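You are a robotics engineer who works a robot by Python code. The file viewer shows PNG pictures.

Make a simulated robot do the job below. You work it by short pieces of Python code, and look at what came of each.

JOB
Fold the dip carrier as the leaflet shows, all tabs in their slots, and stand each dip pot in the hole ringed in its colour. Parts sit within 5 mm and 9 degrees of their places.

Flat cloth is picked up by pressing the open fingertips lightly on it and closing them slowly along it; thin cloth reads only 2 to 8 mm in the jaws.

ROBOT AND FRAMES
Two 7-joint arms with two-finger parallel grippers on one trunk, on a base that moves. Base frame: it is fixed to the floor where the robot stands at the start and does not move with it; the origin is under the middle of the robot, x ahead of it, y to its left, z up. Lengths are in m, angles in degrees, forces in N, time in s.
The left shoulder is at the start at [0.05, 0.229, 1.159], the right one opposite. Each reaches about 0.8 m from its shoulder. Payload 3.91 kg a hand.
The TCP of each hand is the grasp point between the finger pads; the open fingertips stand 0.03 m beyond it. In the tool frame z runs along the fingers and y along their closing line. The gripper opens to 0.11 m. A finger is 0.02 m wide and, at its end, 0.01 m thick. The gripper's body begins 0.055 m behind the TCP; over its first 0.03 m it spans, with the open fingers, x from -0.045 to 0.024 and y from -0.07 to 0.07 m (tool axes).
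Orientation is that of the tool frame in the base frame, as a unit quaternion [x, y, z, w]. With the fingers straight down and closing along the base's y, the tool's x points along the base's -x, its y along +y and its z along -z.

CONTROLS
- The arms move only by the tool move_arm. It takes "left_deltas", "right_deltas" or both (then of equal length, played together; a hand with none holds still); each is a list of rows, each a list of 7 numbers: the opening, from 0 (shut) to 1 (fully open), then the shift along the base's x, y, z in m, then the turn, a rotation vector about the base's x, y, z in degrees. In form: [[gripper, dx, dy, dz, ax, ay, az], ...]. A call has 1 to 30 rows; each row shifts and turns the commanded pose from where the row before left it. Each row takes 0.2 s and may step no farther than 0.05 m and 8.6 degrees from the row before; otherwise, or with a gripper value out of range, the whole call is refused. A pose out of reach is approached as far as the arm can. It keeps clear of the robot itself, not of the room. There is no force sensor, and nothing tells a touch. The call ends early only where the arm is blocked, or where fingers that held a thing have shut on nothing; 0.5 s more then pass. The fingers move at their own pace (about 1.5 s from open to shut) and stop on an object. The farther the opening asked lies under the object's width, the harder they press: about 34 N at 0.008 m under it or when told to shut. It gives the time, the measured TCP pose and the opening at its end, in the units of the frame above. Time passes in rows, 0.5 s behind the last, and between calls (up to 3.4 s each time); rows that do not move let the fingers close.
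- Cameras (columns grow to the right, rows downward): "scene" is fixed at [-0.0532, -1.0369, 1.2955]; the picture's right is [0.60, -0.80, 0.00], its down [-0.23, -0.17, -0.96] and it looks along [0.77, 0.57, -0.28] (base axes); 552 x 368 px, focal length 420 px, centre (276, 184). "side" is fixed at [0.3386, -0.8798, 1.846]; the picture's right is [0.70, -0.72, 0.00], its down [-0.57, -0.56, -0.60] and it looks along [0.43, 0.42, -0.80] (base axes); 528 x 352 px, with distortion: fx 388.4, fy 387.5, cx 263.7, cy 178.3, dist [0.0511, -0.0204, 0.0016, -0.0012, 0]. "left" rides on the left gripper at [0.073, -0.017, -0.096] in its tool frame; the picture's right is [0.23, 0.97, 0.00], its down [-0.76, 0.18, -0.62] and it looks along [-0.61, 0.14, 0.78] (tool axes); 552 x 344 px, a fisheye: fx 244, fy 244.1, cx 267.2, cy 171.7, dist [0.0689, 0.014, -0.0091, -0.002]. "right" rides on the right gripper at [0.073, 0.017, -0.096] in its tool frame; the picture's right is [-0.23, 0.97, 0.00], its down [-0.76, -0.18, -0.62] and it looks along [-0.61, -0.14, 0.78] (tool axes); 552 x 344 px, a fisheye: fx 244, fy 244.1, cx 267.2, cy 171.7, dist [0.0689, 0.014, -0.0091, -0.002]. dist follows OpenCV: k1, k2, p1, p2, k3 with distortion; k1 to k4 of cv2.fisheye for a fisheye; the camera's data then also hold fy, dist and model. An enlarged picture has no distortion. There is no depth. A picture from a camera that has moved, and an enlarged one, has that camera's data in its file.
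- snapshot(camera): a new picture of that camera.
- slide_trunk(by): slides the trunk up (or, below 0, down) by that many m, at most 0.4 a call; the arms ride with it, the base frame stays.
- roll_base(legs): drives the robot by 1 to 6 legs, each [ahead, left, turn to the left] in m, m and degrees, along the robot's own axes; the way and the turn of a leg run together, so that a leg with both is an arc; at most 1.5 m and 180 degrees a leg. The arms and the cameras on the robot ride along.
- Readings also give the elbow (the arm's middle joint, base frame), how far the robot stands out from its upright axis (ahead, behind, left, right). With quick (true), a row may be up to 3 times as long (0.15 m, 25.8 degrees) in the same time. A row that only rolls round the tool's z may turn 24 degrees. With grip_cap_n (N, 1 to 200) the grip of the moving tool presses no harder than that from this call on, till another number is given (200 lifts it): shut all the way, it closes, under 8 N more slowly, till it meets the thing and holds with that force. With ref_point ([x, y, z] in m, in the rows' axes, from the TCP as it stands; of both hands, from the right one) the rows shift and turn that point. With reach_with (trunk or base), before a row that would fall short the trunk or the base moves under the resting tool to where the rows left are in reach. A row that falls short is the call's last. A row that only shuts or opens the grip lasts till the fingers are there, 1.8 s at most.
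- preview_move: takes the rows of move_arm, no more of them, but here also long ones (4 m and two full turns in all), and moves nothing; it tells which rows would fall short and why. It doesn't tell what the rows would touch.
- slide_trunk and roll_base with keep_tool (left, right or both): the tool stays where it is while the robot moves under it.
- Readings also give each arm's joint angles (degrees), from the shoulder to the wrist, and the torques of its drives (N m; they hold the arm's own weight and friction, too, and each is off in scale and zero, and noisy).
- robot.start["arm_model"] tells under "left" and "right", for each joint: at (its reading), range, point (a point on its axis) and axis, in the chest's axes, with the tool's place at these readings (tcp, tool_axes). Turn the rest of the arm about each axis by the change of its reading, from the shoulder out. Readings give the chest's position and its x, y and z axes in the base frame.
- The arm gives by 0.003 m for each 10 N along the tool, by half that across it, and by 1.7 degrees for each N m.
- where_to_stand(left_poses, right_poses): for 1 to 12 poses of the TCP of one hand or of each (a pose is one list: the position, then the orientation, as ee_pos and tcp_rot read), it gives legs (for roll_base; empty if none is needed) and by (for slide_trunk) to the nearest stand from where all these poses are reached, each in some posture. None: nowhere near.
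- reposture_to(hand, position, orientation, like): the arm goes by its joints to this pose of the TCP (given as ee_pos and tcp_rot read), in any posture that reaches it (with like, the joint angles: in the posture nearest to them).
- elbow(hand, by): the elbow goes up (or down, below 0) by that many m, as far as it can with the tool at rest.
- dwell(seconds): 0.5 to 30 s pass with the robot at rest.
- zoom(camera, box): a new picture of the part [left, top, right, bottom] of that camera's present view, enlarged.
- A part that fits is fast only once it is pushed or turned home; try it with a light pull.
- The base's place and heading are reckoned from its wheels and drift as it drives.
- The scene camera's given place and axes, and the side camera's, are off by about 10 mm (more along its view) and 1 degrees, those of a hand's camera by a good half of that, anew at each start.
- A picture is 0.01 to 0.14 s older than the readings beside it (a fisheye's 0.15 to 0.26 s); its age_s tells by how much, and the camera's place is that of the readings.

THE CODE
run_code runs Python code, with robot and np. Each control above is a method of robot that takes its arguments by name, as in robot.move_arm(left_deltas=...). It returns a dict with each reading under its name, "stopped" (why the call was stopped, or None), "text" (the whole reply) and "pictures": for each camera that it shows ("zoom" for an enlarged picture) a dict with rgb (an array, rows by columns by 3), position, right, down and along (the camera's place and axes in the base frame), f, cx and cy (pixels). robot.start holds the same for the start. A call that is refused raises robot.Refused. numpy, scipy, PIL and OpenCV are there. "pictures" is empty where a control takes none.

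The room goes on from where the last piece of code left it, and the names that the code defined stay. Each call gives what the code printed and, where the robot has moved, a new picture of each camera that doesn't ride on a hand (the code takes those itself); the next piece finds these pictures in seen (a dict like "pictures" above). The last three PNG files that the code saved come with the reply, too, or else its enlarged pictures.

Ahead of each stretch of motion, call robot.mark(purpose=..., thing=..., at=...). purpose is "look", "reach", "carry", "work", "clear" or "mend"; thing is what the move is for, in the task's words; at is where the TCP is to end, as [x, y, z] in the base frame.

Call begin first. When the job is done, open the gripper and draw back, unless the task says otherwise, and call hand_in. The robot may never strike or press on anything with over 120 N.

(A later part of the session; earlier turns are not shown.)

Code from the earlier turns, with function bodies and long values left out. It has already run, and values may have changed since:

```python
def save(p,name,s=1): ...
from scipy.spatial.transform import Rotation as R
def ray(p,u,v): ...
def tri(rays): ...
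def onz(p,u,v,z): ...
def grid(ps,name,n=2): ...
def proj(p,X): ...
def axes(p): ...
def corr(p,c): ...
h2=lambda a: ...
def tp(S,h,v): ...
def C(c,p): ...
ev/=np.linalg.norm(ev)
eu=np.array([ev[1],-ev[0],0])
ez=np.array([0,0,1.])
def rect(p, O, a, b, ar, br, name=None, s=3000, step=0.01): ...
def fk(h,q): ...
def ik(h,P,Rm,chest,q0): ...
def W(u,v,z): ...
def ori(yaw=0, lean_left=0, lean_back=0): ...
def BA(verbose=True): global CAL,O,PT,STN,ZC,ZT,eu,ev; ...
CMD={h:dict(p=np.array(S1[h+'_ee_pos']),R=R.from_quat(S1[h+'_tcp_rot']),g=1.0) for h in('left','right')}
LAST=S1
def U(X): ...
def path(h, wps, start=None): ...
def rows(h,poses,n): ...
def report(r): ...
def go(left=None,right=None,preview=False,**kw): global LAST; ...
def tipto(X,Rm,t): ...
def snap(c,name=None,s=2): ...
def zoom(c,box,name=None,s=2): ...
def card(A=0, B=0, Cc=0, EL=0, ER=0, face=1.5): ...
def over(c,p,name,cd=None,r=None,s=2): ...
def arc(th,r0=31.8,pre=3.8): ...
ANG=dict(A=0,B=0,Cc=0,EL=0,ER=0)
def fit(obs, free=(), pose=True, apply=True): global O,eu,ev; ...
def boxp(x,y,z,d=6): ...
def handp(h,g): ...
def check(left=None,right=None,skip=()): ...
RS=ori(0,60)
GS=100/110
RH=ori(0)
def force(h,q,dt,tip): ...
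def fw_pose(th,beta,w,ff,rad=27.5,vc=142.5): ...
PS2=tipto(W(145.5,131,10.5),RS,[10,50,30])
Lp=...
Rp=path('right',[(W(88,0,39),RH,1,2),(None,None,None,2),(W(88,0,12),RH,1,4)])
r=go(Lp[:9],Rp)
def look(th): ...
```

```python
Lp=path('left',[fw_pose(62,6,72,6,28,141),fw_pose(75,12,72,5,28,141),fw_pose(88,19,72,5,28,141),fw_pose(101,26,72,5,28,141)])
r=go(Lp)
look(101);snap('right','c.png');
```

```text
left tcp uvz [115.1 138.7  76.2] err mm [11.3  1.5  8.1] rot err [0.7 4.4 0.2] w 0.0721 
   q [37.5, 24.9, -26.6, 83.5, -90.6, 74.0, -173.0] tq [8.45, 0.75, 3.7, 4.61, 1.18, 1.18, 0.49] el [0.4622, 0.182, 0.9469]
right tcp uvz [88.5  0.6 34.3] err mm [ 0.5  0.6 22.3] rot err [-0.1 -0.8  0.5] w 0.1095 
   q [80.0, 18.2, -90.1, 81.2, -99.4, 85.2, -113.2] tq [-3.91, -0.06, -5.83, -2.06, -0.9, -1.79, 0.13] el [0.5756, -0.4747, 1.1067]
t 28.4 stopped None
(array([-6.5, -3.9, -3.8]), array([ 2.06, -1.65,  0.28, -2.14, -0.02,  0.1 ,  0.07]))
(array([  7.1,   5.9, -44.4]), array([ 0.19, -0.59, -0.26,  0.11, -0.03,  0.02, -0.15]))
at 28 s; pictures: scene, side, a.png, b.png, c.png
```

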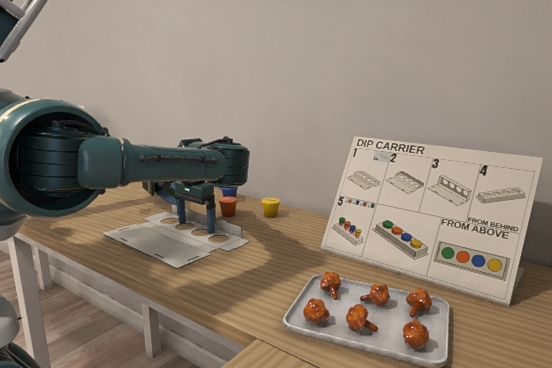

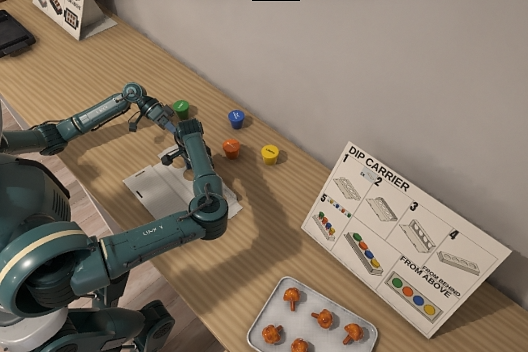

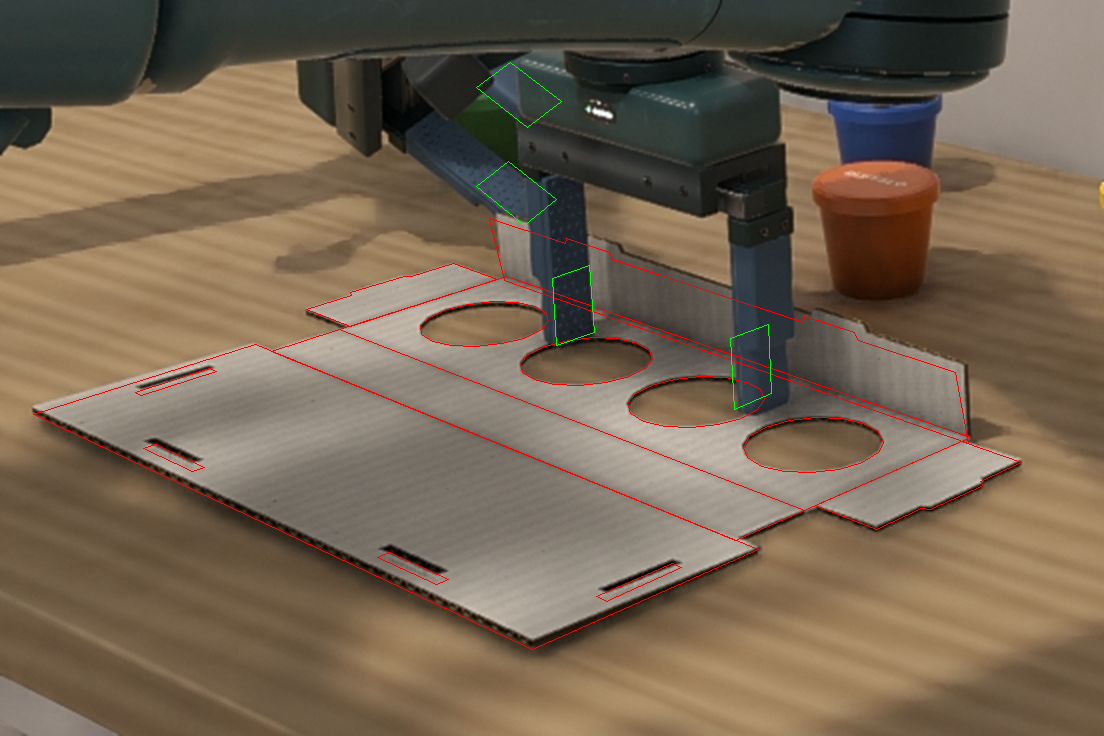

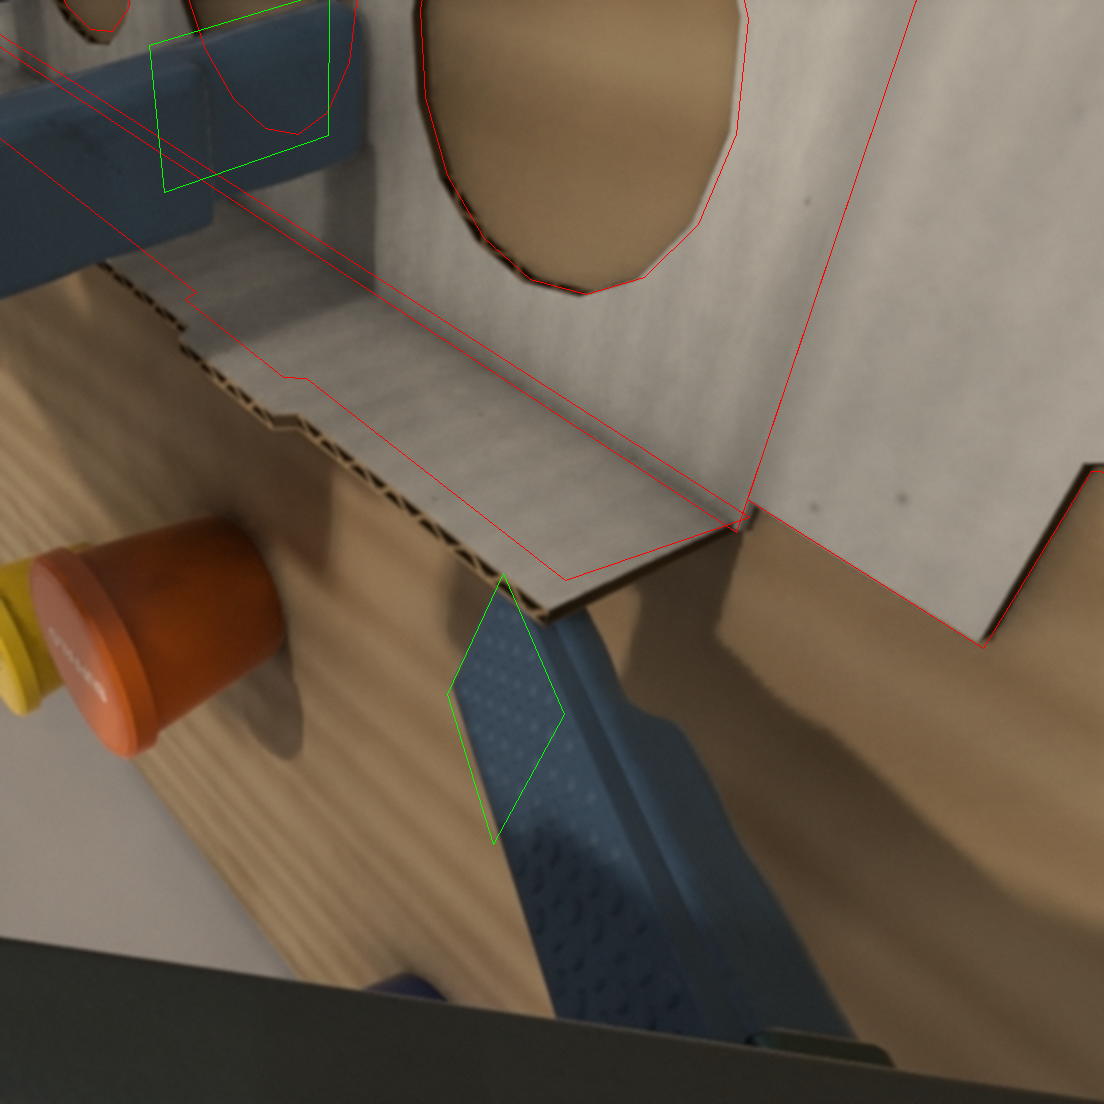

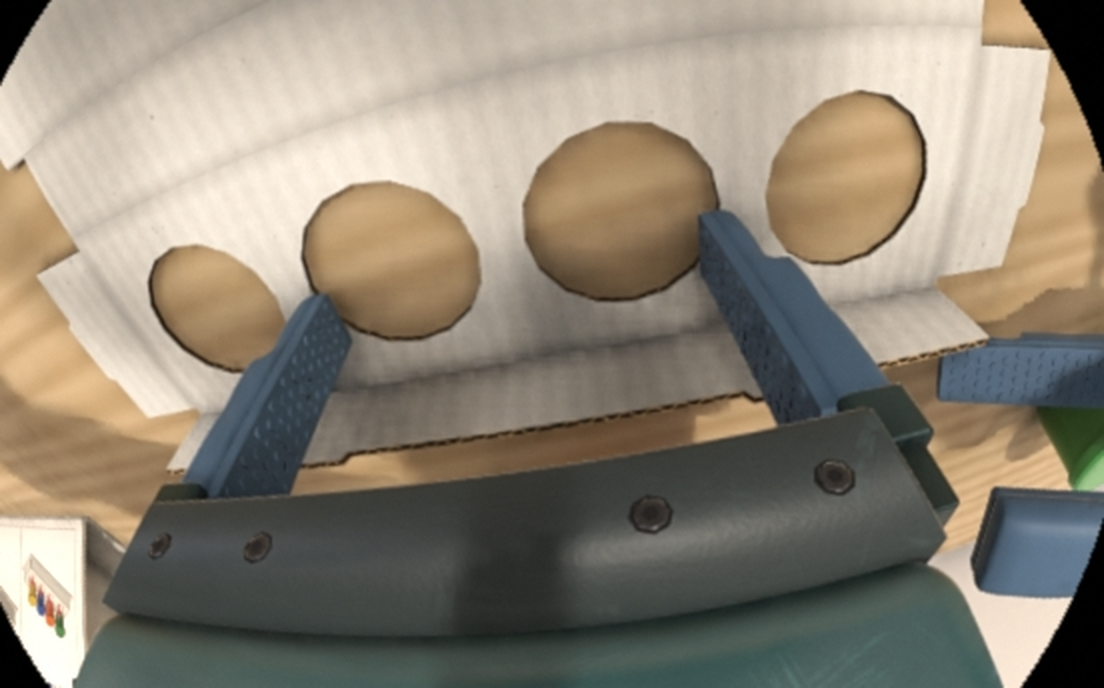

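```python
print(LAST['text'])
zoom('side',[0,70,180,190],'a.png')
q1=zoom('scene',[205,210,265,256]);over('scene',q1,'b.png',card(Cc=90),LAST)
q2=zoom('right',[420,110,552,230]);over('right',q2,'c.png',card(Cc=90),LAST)
print([U(tp(LAST,'left',np.array(t)/1000)) for t in([10,36,30],[10,46,30],[10,36,16],[10,46,16])])
```

```text
time: 28.4
left_ee_pos: [0.7595, -0.0808, 0.9354]
left_tcp_rot: [0.12, 0.849, -0.493, 0.147]
left_grip_width: 0.0721
left_joint angles: [37.5, 24.9, -26.6, 83.5, -90.6, 74.0, -173.0]
left_joint torques: [8.45, 0.75, 3.7, 4.61, 1.18, 1.18, 0.49]
left_elbow: [0.4622, 0.182, 0.9469]
left hand out of reach, approached as far as the arm can: row 4 (row 4: joint 7 at its end (1 is at the shoulder); short by 0.009 m and 6.0 degrees)
right_ee_pos: [0.7241, -0.217, 0.8935]
right_tcp_rot: [0.028, 1.0, -0.001, 0.007]
right_grip_width: 0.1095
right_joint angles: [80.0, 18.2, -90.1, 81.2, -99.4, 85.2, -113.2]
right_joint torques: [-3.91, -0.06, -5.83, -2.06, -0.9, -1.79, 0.13]
right_elbow: [0.5756, -0.4747, 1.1067]
left joints allow a turn about the tool's z of: [0.0, -340.0]
trunk travel left (down, up): [-0.379, 0.124]
robot x, y, heading: [0.2294, -0.1709, 0.3]
stands out: [0.572, 0.295, 0.421, 0.366]
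chest position: [0.2225, -0.1702, 1.1604]
chest axes: [[1.0, 0.0037, 0.0039], [-0.0037, 1.0, 0.0001], [-0.0039, -0.0001, 1.0]]
[array([122.7955, 131.1024,  29.5413]), array([125.9649, 136.1663,  21.5218]), array([120.1779, 143.1747,  36.1298]), array([123.3473, 148.2386,  28.1103])]
at 28 s; pictures: a.png, b.png, c.png
```

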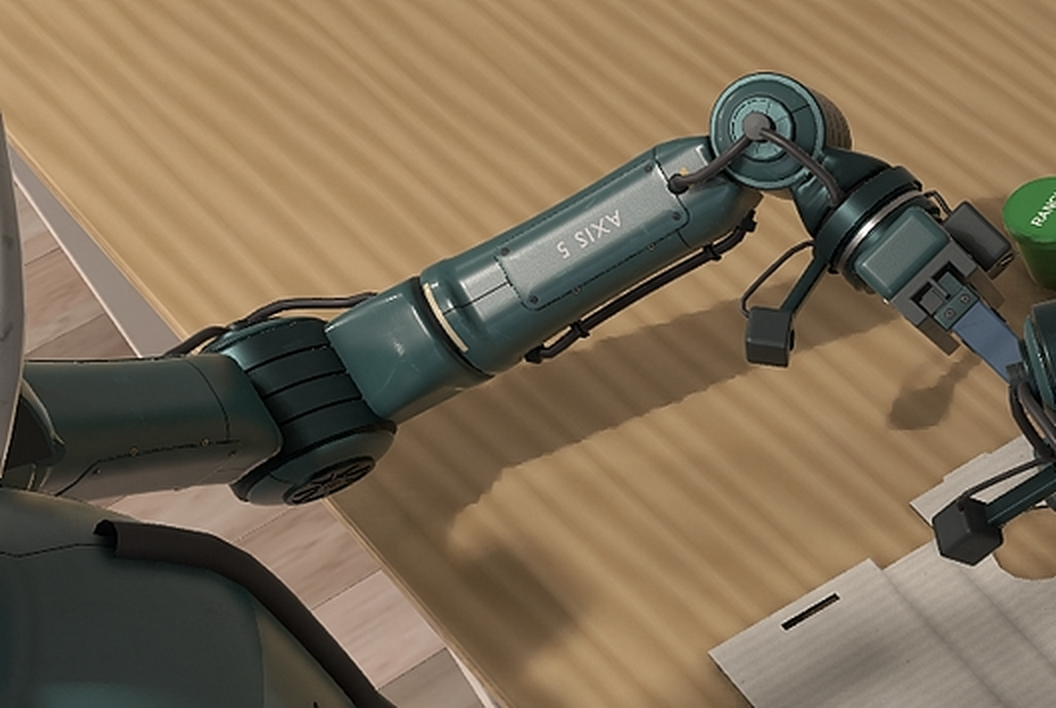

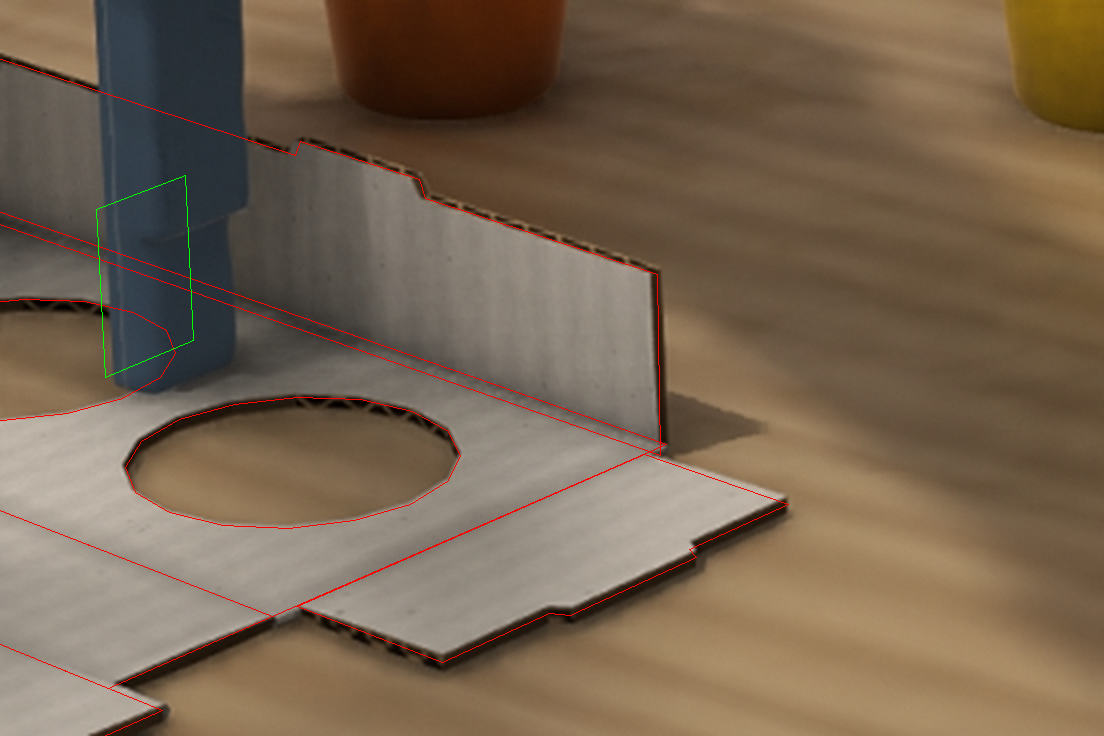

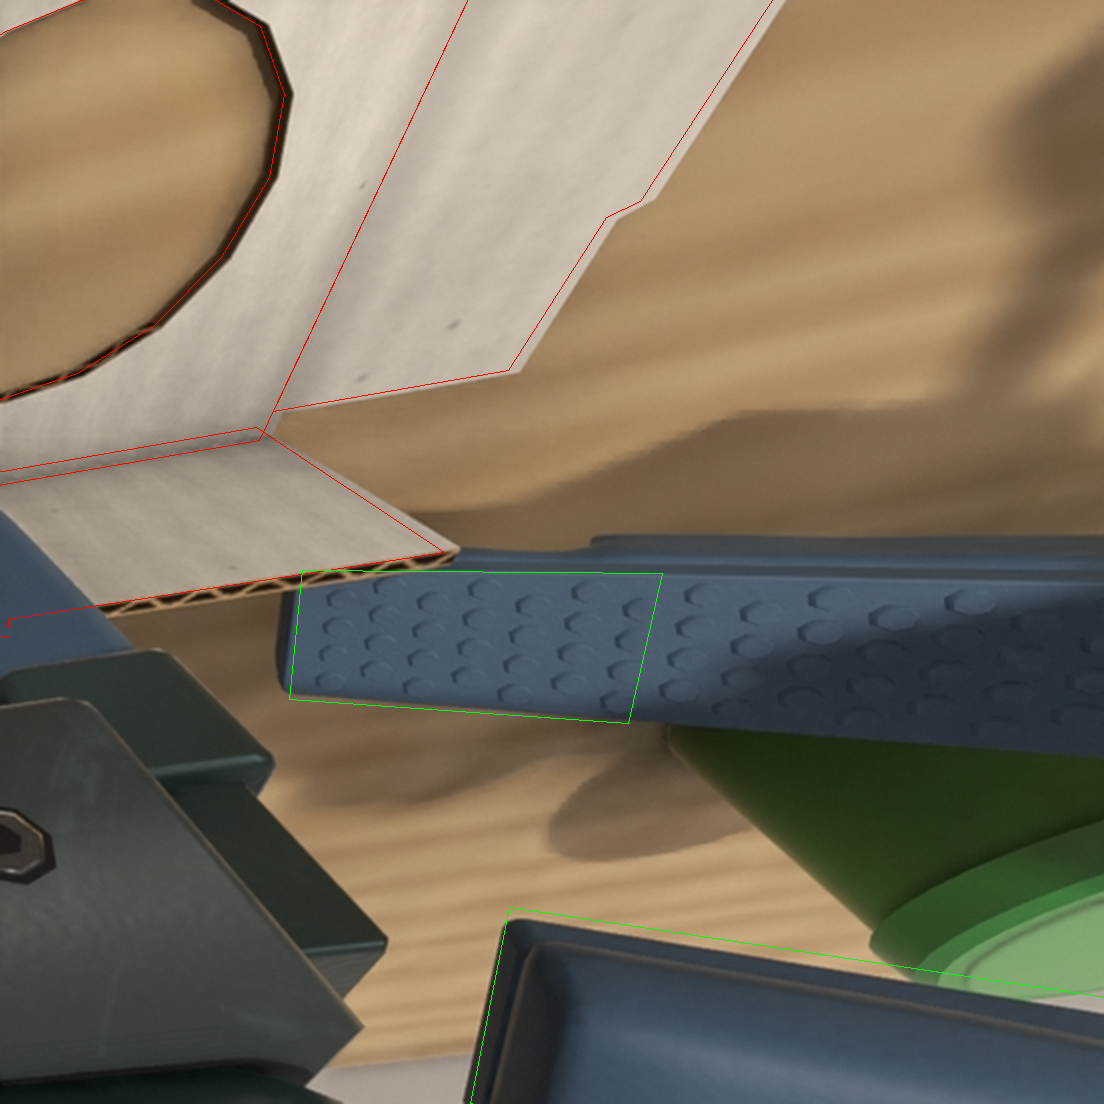

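```python
print(robot.preview_move(left_deltas=[[72/110,0,0,0,0,0,0]])['text'])
def resync(h,du=0,dv=0,dz=0):
    CMD[h]['p']=np.array(LAST[h+'_ee_pos'])+(eu*du+ev*dv+ez*dz)/1000;CMD[h]['R']=R.from_quat(LAST[h+'_tcp_rot'])
CMDold={k:dict(v) for k,v in CMD.items()}
resync('left',-3,-1,-1)
RF=ori(0,38,24)
Lp=path('left',[(CMD['left']['p']+eu*.008,ori(0,56,20),None,1),(tipto(W(136,128,28),RF,[10,21,30]),RF,42/110,4)])
check(Lp,[(W(88,0,33),RH,1)]);go(Lp,preview=True)
print(ik('left',Lp[-1][0],RF,np.array(LAST['chest position']),np.array([63.1, 31.8, -67.5, 63.8, -55.5, 66.0, -150])))
```

```text
every row is in reach
hands | L finger z, body z, pots | R finger z, body z, pots
[[16 24 25 26 26]
 [20 29 27 24 22]
 [46 49 53 56 59]
 [54 57 60 63 66]
 [ 3  3  3  3  3]
 [88 88 88 88 88]
 [71 71 71 71 71]]
5 every row is in reach
(array([  66.4444,   39.2781,  -73.9537,   89.8928,  -91.3847,   49.2753, -150.2218]), np.float64(0.0034200099884505453), array([0.5058, 0.2402, 1.0647]))
at 28 s; pictures: scene, side
```

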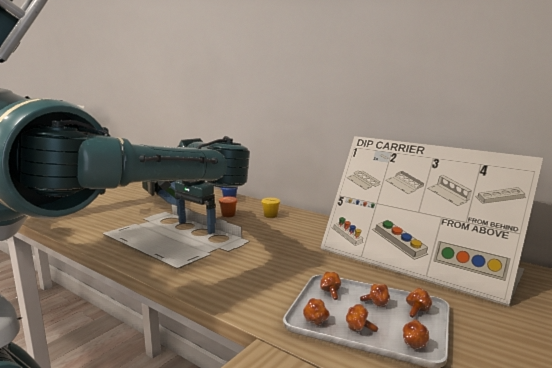

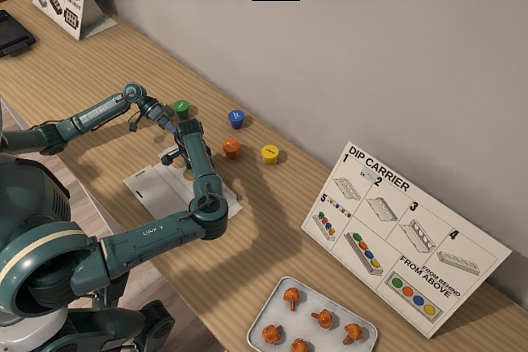

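```python
Lp=path('left',[(CMD['left']['p']+eu*.008,ori(0,56,20),None,1),(tipto(W(138,126,28),RF,[10,21,30]),RF,42/110,4)])
r=go(Lp);print([l for l in r['text'].split('\n') if 'reach' in l or 'allow' in l])
def lookfw(th):
    global q1,q2,q3
    q1=zoom('scene',[205,210,265,256]);over('scene',q1,'a.png',card(Cc=th),LAST)
    q2=zoom('right',[420,110,552,230]);over('right',q2,'b.png',card(Cc=th),LAST)
    q3=zoom('side',[200,170,262,225]);over('side',q3,'c.png',card(Cc=th),LAST)
lookfw(75)
```

```text
left tcp uvz [131.1 126.4  67.5] err mm [-1.2 -1.6  2. ] rot err [-0.8  0.1  0.2] w 0.0417 
   q [43.9, 25.6, -37.3, 89.5, -111.8, 72.2, -155.6] tq [9.6, 1.41, 4.52, 3.8, 0.31, 0.52, 0.43] el [0.4809, 0.1833, 0.9668]
right tcp uvz [88.5  0.6 34.3] err mm [ 0.5  0.6 22.3] rot err [-0.1 -0.8  0.5] w 0.1095 
   q [80.0, 18.2, -90.1, 81.2, -99.4, 85.2, -113.2] tq [-3.16, 0.0, -5.83, -1.68, -0.67, -1.57, 0.19] el [0.5756, -0.4747, 1.1067]
t 29.8 stopped None
["left joints allow a turn about the tool's z of: [20.0, -360.0]"]
at 30 s; pictures: scene, side, a.png, b.png, c.png
```

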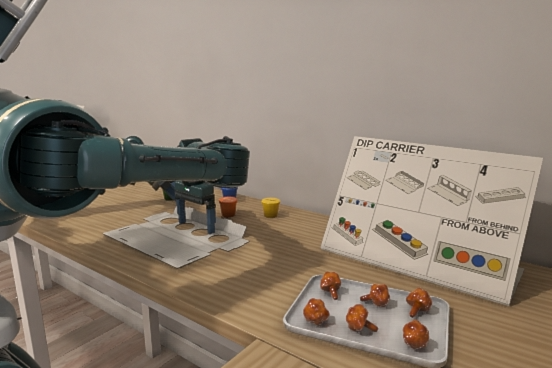

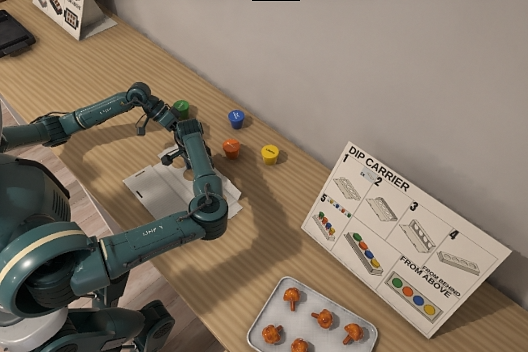

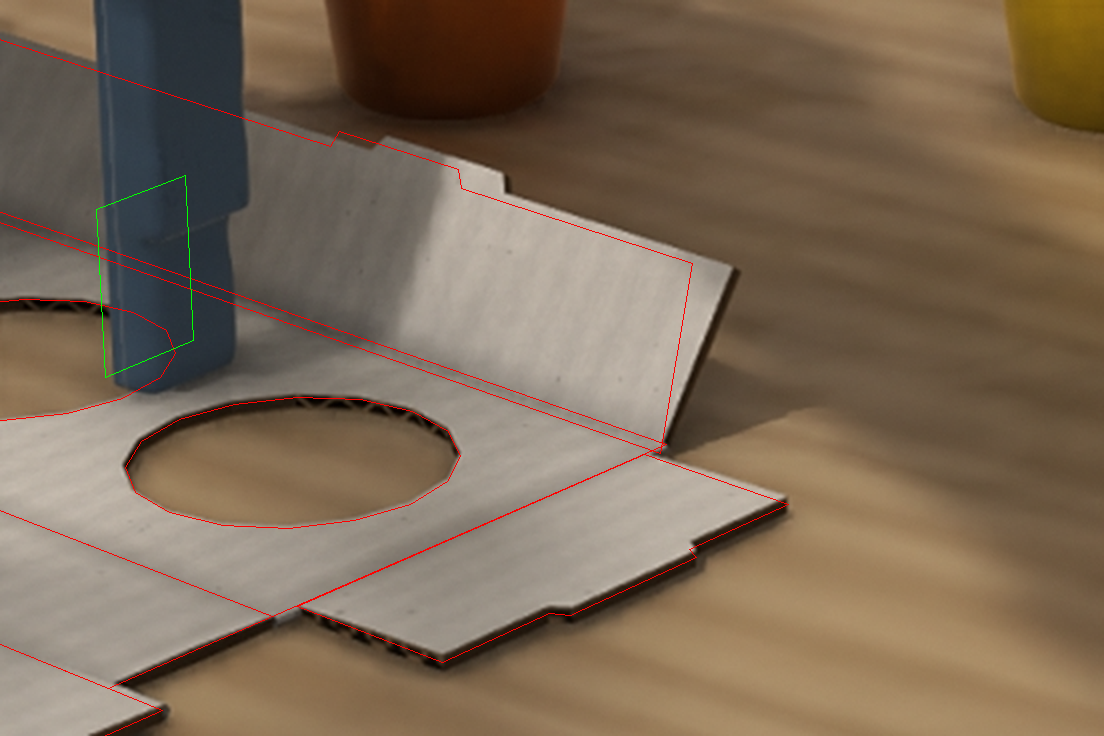

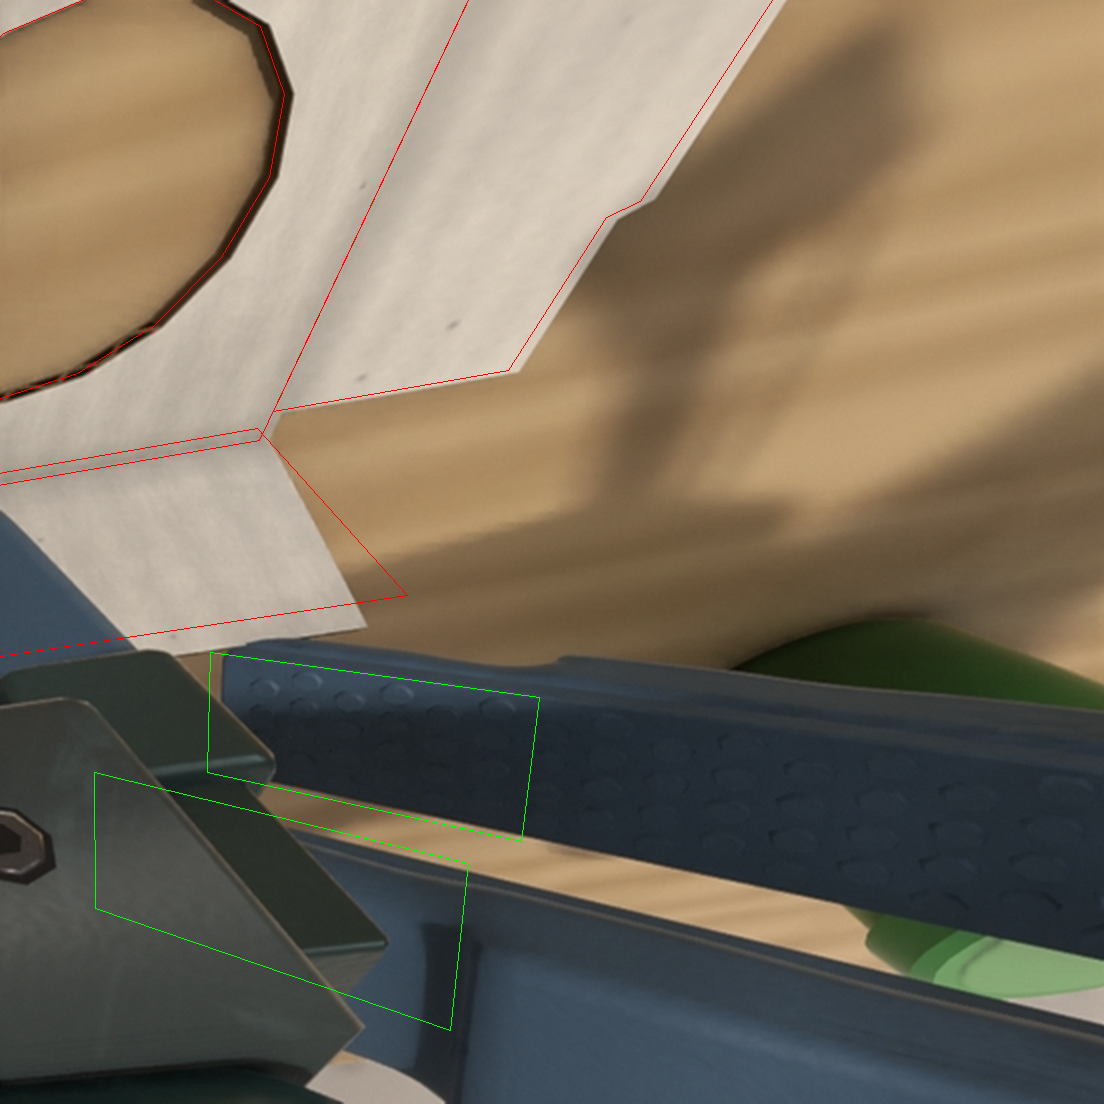

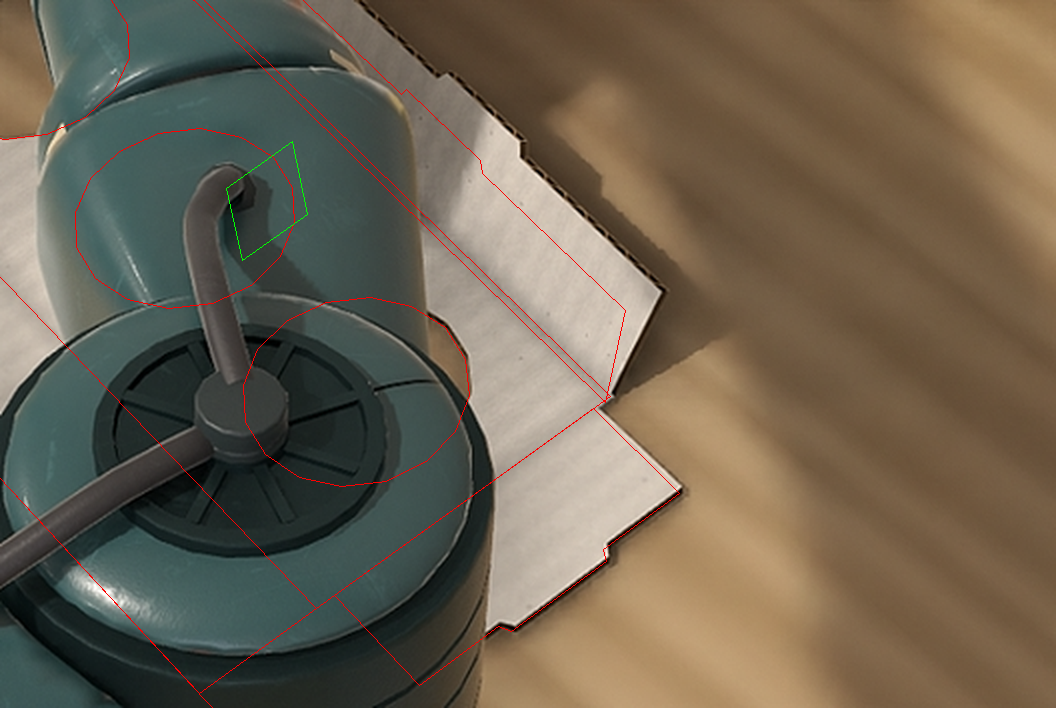

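```python
fit([('scene',q1,'front',1,1,(733,267)),('side',q3,'front',1,1,(661,290)),('scene',q1,'end-1',6,1,(787,498)),('scene',q1,'end-1',1,1,(441,656))],free=('Cc','ER'),pose=False)
resync('left')
def fw2(th,lam,beta,w,ff,vc=133):
    t=np.radians(th);Rm=ori(0,lam,beta)
    u=121+31.8*np.cos(t)+(1.3-ff)*np.sin(t);z=1.5+31.8*np.sin(t)+(ff-1.3)*np.cos(t)
    return (tipto(W(u,vc,z),Rm,[10,w/2+5,20]),Rm,w/110,1)
print(U(tp(LAST,'left',[.01,.026,.02])))
Lp=path('left',[fw2(58,37,22,36,0),fw2(70,36,22,30,2),fw2(85,35,24,30,3),fw2(100,34,27,30,3),fw2(112,33,30,30,3),fw2(122,32,32,30,3)])
check(Lp,[(W(88,0,33),RH,1)]);go(Lp,preview=True)
q=np.array(LAST['left_joint angles'])
for p in Lp:
    q,e,el=ik('left',p[0],p[1],np.array(LAST['chest position']),q);print(np.round(q),el)
```

```text
shift [0.0002 0.0008 0.0022] {'Cc': 55.5, 'ER': 2.0} res [ 0.8  1.4 -0.9  3.3  0.4  0.2  0.6 -0.2]
[ 0.6358 -0.2119  0.8622] -3.6733795618382583
[134.8535 134.0482  34.3035]
hands | L finger z, body z, pots | R finger z, body z, pots
[[31 30 24 19 18 18]
 [18 21 23 23 21 18]
 [55 59 61 60 57 54]
 [62 67 76 85 92 98]
 [ 3  3  3  3  3  3]
 [88 88 88 88 88 88]
 [71 71 71 71 71 71]]
6 every row is in reach
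[  46.   25.  -38.   87. -112.   74. -155.] [0.4881 0.1764 0.9702]
[  45.   26.  -39.   89. -113.   74. -154.] [0.4851 0.1811 0.9699]
[  43.   27.  -39.   93. -116.   73. -152.] [0.4775 0.1881 0.9661]
[  41.   28.  -39.   98. -119.   72. -150.] [0.4674 0.1953 0.9607]
[  39.   30.  -39.  102. -122.   70. -149.] [0.4579 0.2009 0.9557]
[  37.   30.  -40.  104. -125.   68. -148.] [0.4511 0.2043 0.952 ]
at 30 s; pictures: scene, side
```

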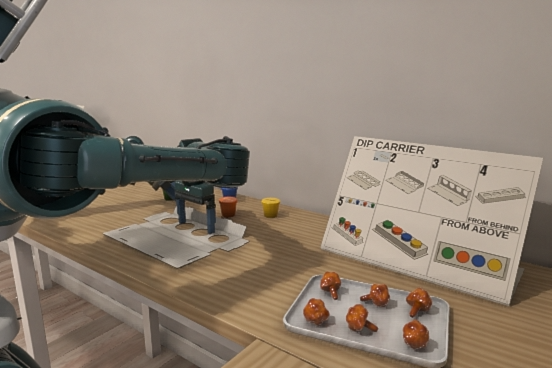

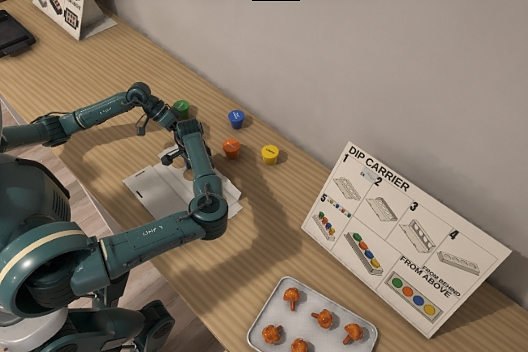

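```python
robot.mark(purpose='work',thing='dip carrier, long flap',at=list(Lp[-1][0]))
tq0=np.array(LAST['left_joint torques'])
r=go(Lp)
print(force('left',LAST['left_joint angles'],np.array(LAST['left_joint torques'])-tq0,[10,20,20]))
lookfw(122)
```

```text
left tcp uvz [ 97.2 127.9  66.1] err mm [0.7 1.2 9.9] rot err [-0.6 -0.9  0. ] w 0.0287 
   q [37.9, 30.3, -39.2, 104.8, -124.9, 68.6, -147.7] tq [1.77, 4.19, 1.08, -0.8, 0.07, 2.16, 0.49] el [0.4566, 0.2033, 0.9543]
right tcp uvz [88.4  0.5 34.3] err mm [ 0.4  0.6 22.3] rot err [-0.1 -1.   0.4] w 0.1095 
   q [80.1, 18.2, -90.1, 81.1, -99.5, 85.2, -113.2] tq [-3.29, 0.29, -5.67, -1.5, -0.33, -1.28, 0.23] el [0.573, -0.476, 1.1064]
t 31.4 stopped None
(array([  1.7,  -0.1, -14.7]), array([ 1.28, -1.05, -0.88,  0.36, -0.1 ,  0.09, -0.  ]))
at 32 s; pictures: scene, side, a.png, b.png, c.png
```

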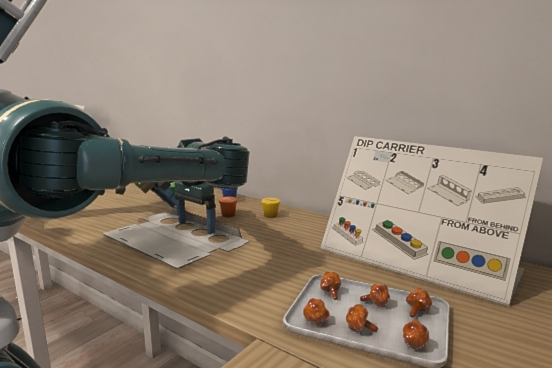

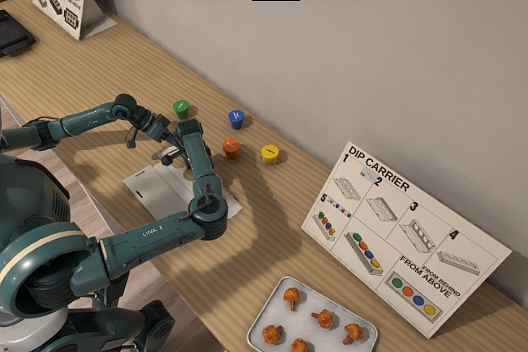

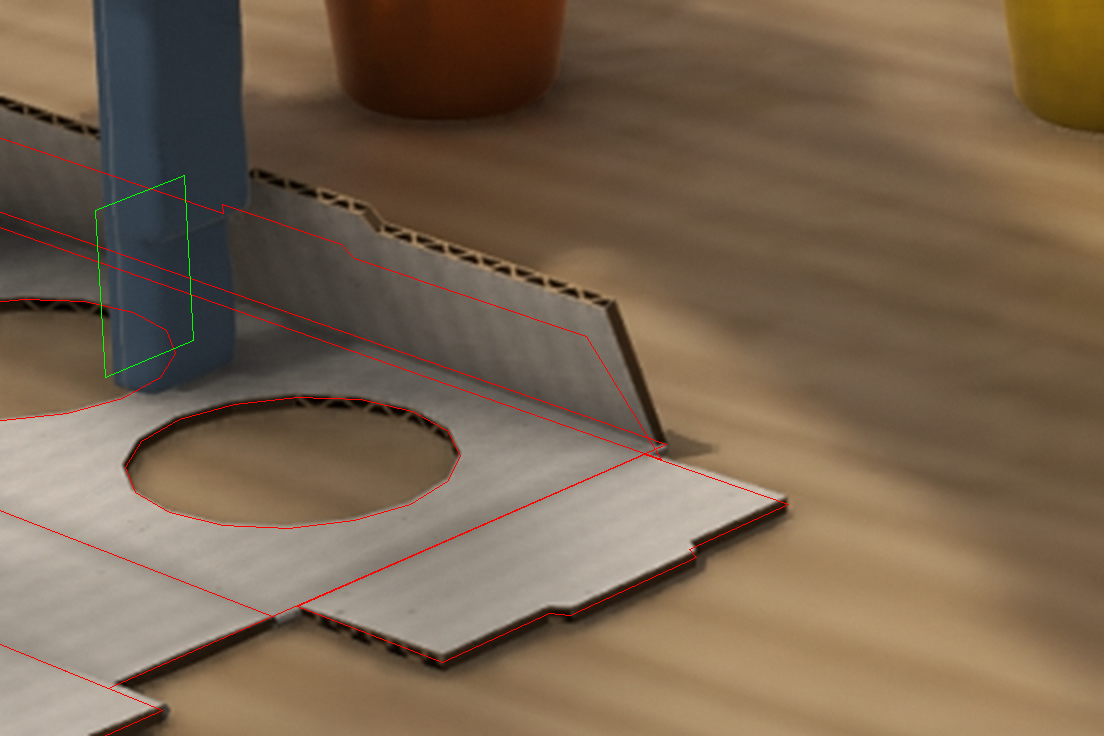

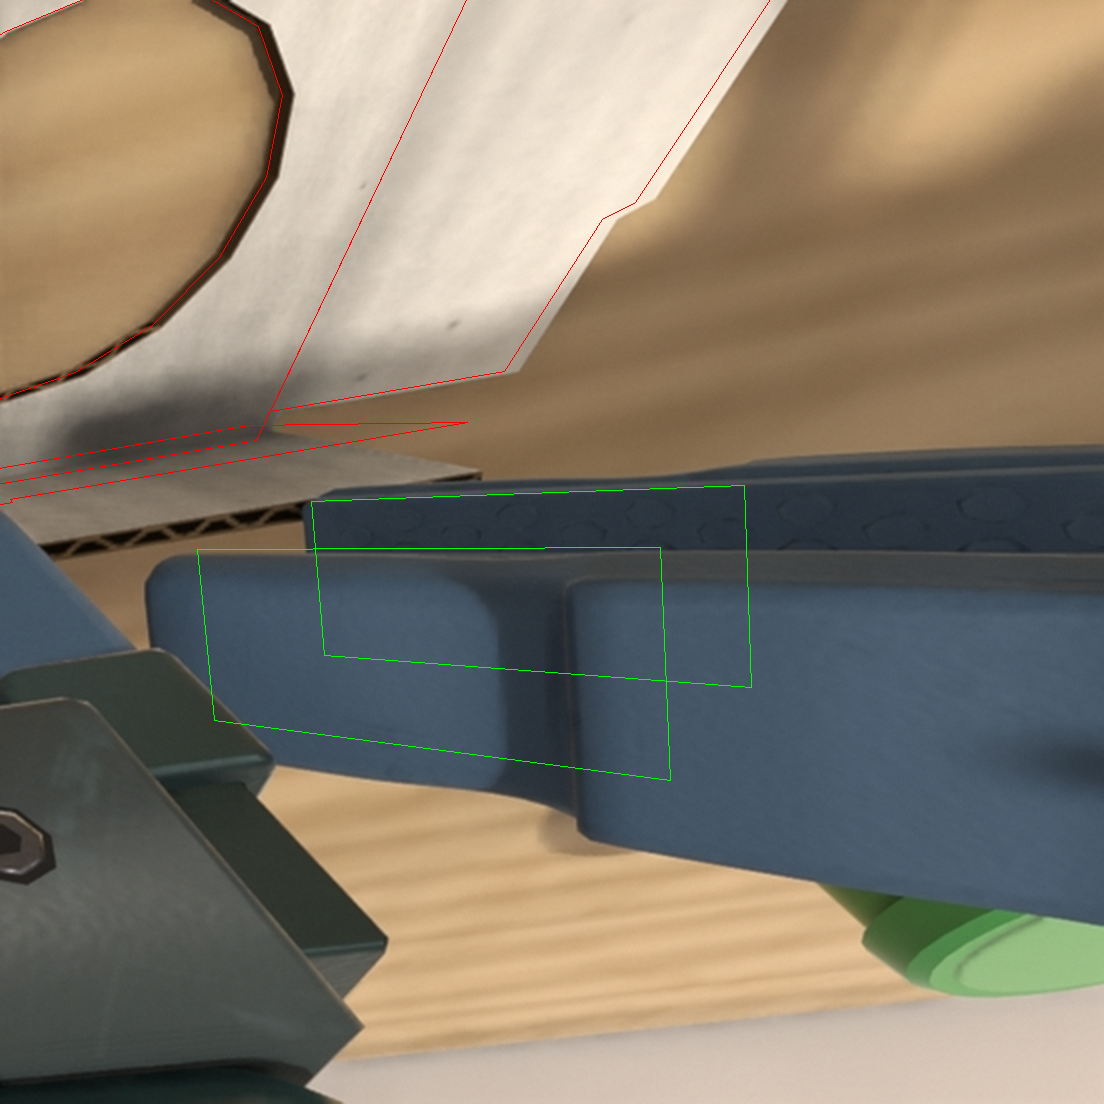

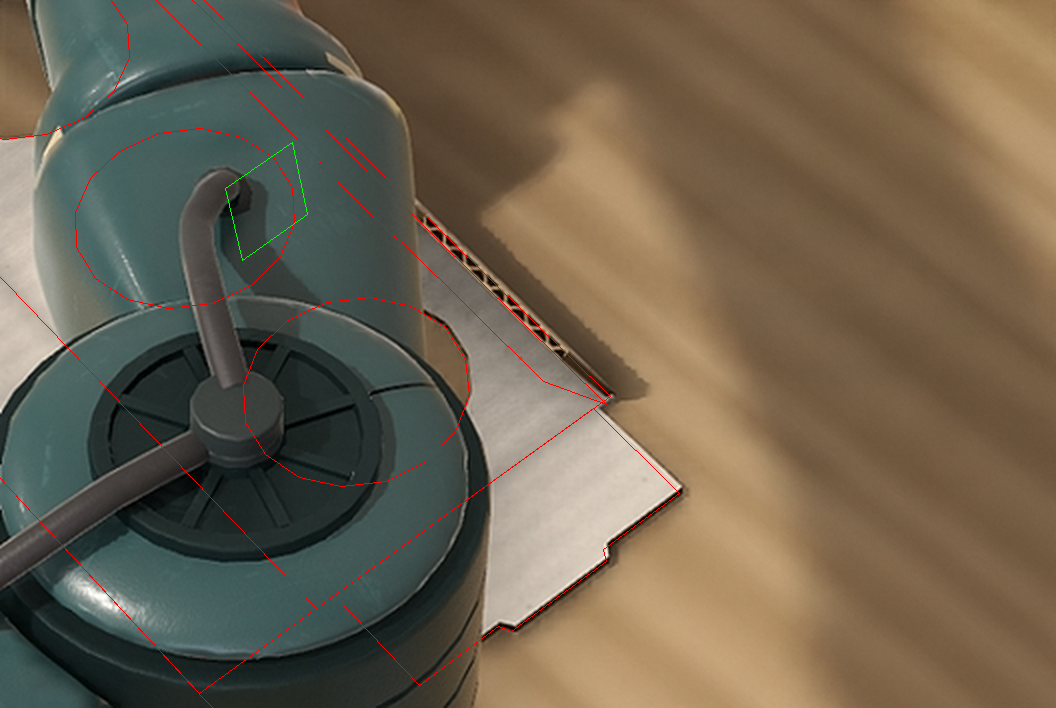

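```python
FREE={'left':[([114.8,26.1,-92.8,76.8,-70.0,102.8,-127.6],[13.45,0.14,7.23,-2.44,-0.09,-0.06,0.26]),([114.8,26.1,-92.8,76.8,-70.0,102.8,-127.6],[13.29,-0.2,7.09,-1.91,-0.02,-0.02,0.27]),
([94.4,18.0,-112.3,110.6,-130.2,72.9,-77.4],[11.42,0.06,7.92,-0.06,-0.64,-0.02,0.24]),([64.8,31.3,-67.5,59.5,-53.4,70.5,-172.4],[14.32,1.68,6.79,2.43,0.59,-0.24,0.29]),([64.8,31.3,-67.5,59.5,-53.4,70.5,-172.4],[14.14,1.28,7.52,1.94,0.59,-0.1,0.27])],
'right':[([85.5,51.7,-58.5,121.3,-77.1,115.2,-108.2],[10.17,-0.1,4.84,-0.77,-0.07,-0.02,-0.02]),([85.5,51.7,-58.5,121.3,-77.1,115.2,-108.2],[10.35,-0.79,4.96,-0.54,-0.11,0.02,-0.1]),([79.3,31.3,-84.6,81.9,-98.8,88.6,-36.9],[14.1,0.22,5.56,0.86,-0.17,-0.12,0.04]),([79.2,33.4,-84.5,87.2,-99.0,89.1,-33.8],[13.96,-0.48,5.7,0.85,-0.15,-0.08,-0.04]),([79.4,23.1,-85.0,82.4,-99.9,89.4,-28.4],[15.04,-0.64,5.72,0.99,-0.05,0.09,-0.07])]}
def jac(h,q,tip):
    q=np.array(q,float)
    def f(q):
        p,M,ps=fk(h,q);return np.array([ps[3],ps[5],p,p+M@np.array(tip)/1000])
    return np.array([(f(q+d)-f(q-d))/np.radians(.2) for d in np.eye(7)*.1])
SG=np.array([.5,.5,.35,.5,.07,.07,.04]);GM={}
def gfit():
    for h in FREE:
        A=np.vstack([np.c_[jac(h,q,[0,0,0])[:,:3,2],np.eye(7)]/SG[:,None] for q,t in FREE[h]]+[np.c_[np.zeros((7,3)),np.diag(1/np.array([1,1,1,1,.3,.3,.3]))]])
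        b=np.r_[np.concatenate([np.array(t)/SG for q,t in FREE[h]]),np.zeros(7)]
        GM[h]=np.linalg.lstsq(A,b,rcond=None)[0];print(h,np.round(GM[h],2),np.std(A@GM[h]-b))
gfit()
def F(h,tip,q=None,t=None):
    q=LAST[h+'_joint angles'] if q is None else q;t=LAST[h+'_joint torques'] if t is None else t
    J=jac(h,q,tip);d=np.array(t)-J[:,:3,2]@GM[h][:3]-GM[h][3:]
    f=np.linalg.lstsq(J[:,3]/SG[:,None],d/SG,rcond=None)[0]
    return np.round([f@eu,f@ev,f[2]],1),np.round(J[:,3]@f-d,2)
print('51',F('left',[10,37,18],[63.1,31.8,-67.5,63.8,-55.5,66.0,-172.6],[18.5,-1.86,11.72,8.06,3.42,0.98,0.77]))
print('90',F('left',[10,40,18],[37.5,24.9,-26.6,83.5,-90.6,74.0,-173.0],[8.45,0.75,3.7,4.61,1.18,1.18,0.49]))
print('55',F('left',[10,28,28],[43.9,25.6,-37.3,89.5,-111.8,72.2,-155.6],tq0))
print('110',F('left',[10,22,28]))
print([np.round(U(tp(LAST,'left',np.array(t)/1000)),1) for t in([10,14.4,30],[10,24.4,30],[10,24.4,20],[0,24.4,30])])
fit([('scene',q1,'front',1,1,(606,305)),('side',q3,'front',1,1,(561,359))],free=('Cc',),pose=False)
over('left',zoom('left',[220,70,360,190]),'a.png',card(**ANG),LAST)
over('scene',zoom('scene',[150,185,204,225]),'b.png',card(**ANG),LAST)
```

```text
left [18.49 15.24  4.62 -0.67  0.12  1.34 -0.2  -0.1  -0.07  0.27] 0.632823124532913
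right [  27.22  145.92 -131.1     0.01   -0.76    0.55    0.15   -0.1    -0.02   -0.04] 0.630558299452023
51 (array([-8.2, -2.9, 14.6]), array([ 0.7 , -0.2 , -0.62, -1.15,  0.06,  0.05, -0.08]))
90 (array([-7.8, -1.1, -1.8]), array([ 0.59,  0.21, -0.4 ,  0.42, -0.04, -0.05,  0.11]))
55 (array([-3.9,  1. , -3.4]), array([-0.03,  0.13,  0.06, -0.39,  0.03,  0.01, -0.04]))
110 (array([ -3.5,   1.9, -16.1]), array([ 0.38, -0.38, -0.24,  0.34, -0.02,  0.03, -0.05]))
[array([106.8, 123.9,  32.9]), array([109.7, 132.3,  28.4]), array([105.1, 137.7,  35.5]), array([118.1, 132.4,  33.9])]
shift [-0.0003  0.0007  0.0008] {'Cc': 110.5} res [2.  1.7 0.4 0.8]
[ 0.6358 -0.2119  0.8622] -3.6726293431115082
at 32 s; pictures: a.png, b.png
```

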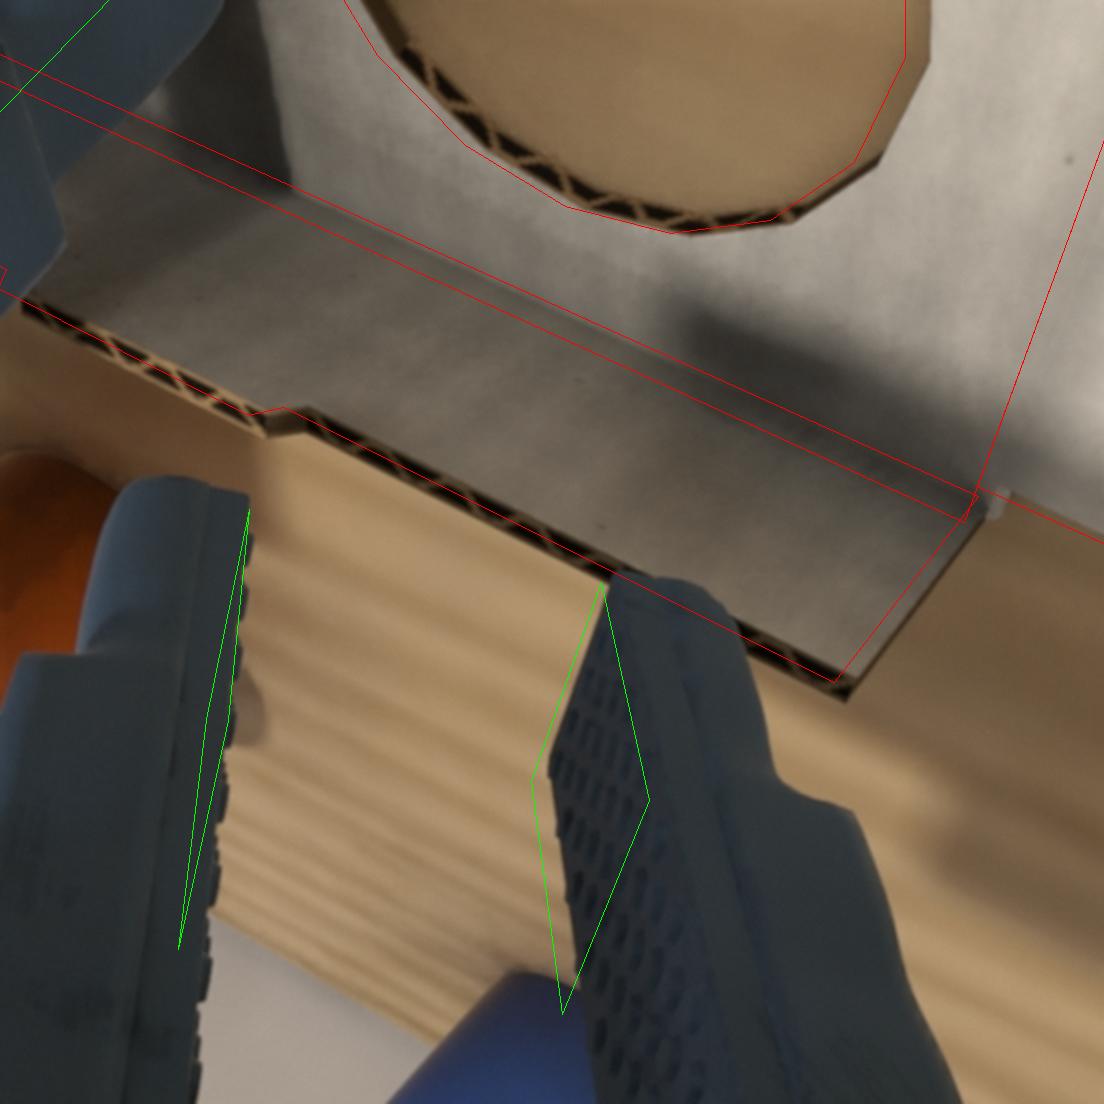

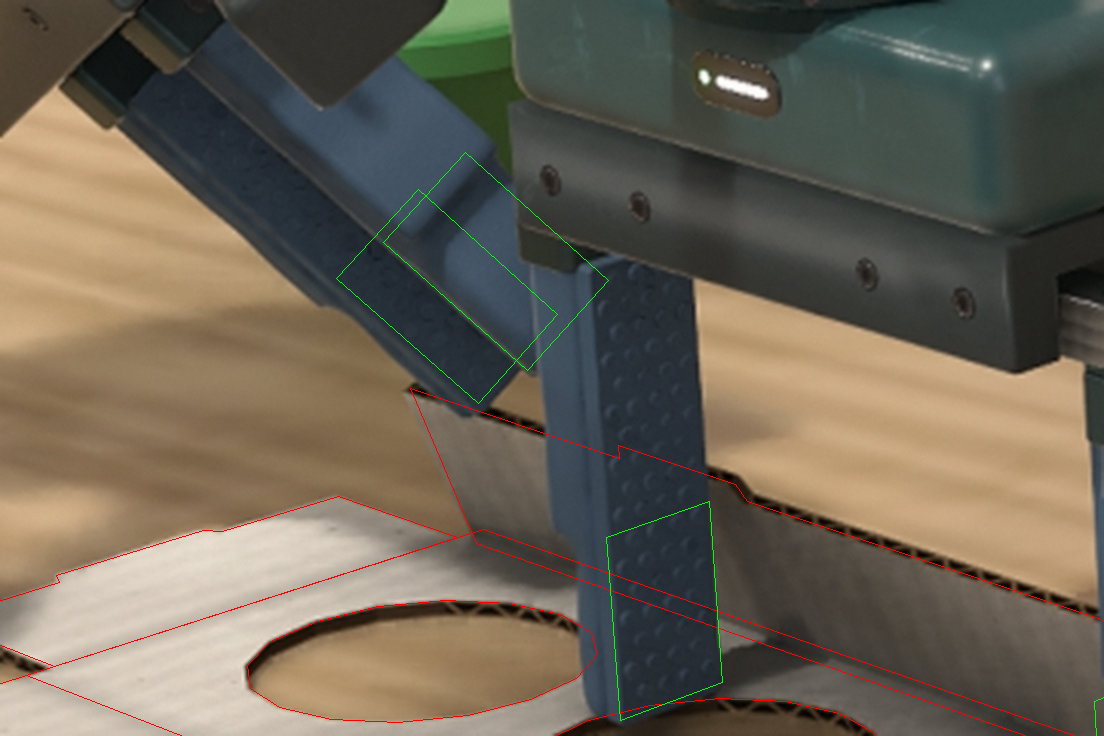

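```python
def D(u=0,v=0,z=0): return (eu*u+ev*v+ez*z)/1000
r=go(path('left',[(CMD['left']['p']+D(-5.8,0,-4.3),None,None,2)]))
print(F('left',[10,22,28]))
lookfw(124)
```

```text
left tcp uvz [ 91.8 126.9  61.1] err mm [1.  0.3 9.2] rot err [-0.4 -0.6  0.1] w 0.0287 
   q [36.9, 30.9, -39.4, 106.0, -125.1, 68.4, -147.1] tq [2.02, 4.27, 1.26, -1.53, -0.34, 1.58, 0.48] el [0.4511, 0.21, 0.9492]
right tcp uvz [88.4  0.5 34.3] err mm [ 0.4  0.6 22.3] rot err [-0.2 -1.1  0.5] w 0.1095 
   q [80.1, 18.2, -90.1, 81.1, -99.5, 85.1, -113.2] tq [-3.03, 0.33, -5.56, -1.17, -0.25, -1.26, 0.27] el [0.573, -0.476, 1.1064]
t 32.2 stopped None
(array([  1. ,   0.3, -17.7]), array([ 0.48, -0.75, -0.21,  0.35, -0.01,  0.06, -0.11]))
at 32 s; pictures: scene, side, a.png, b.png, c.png
```

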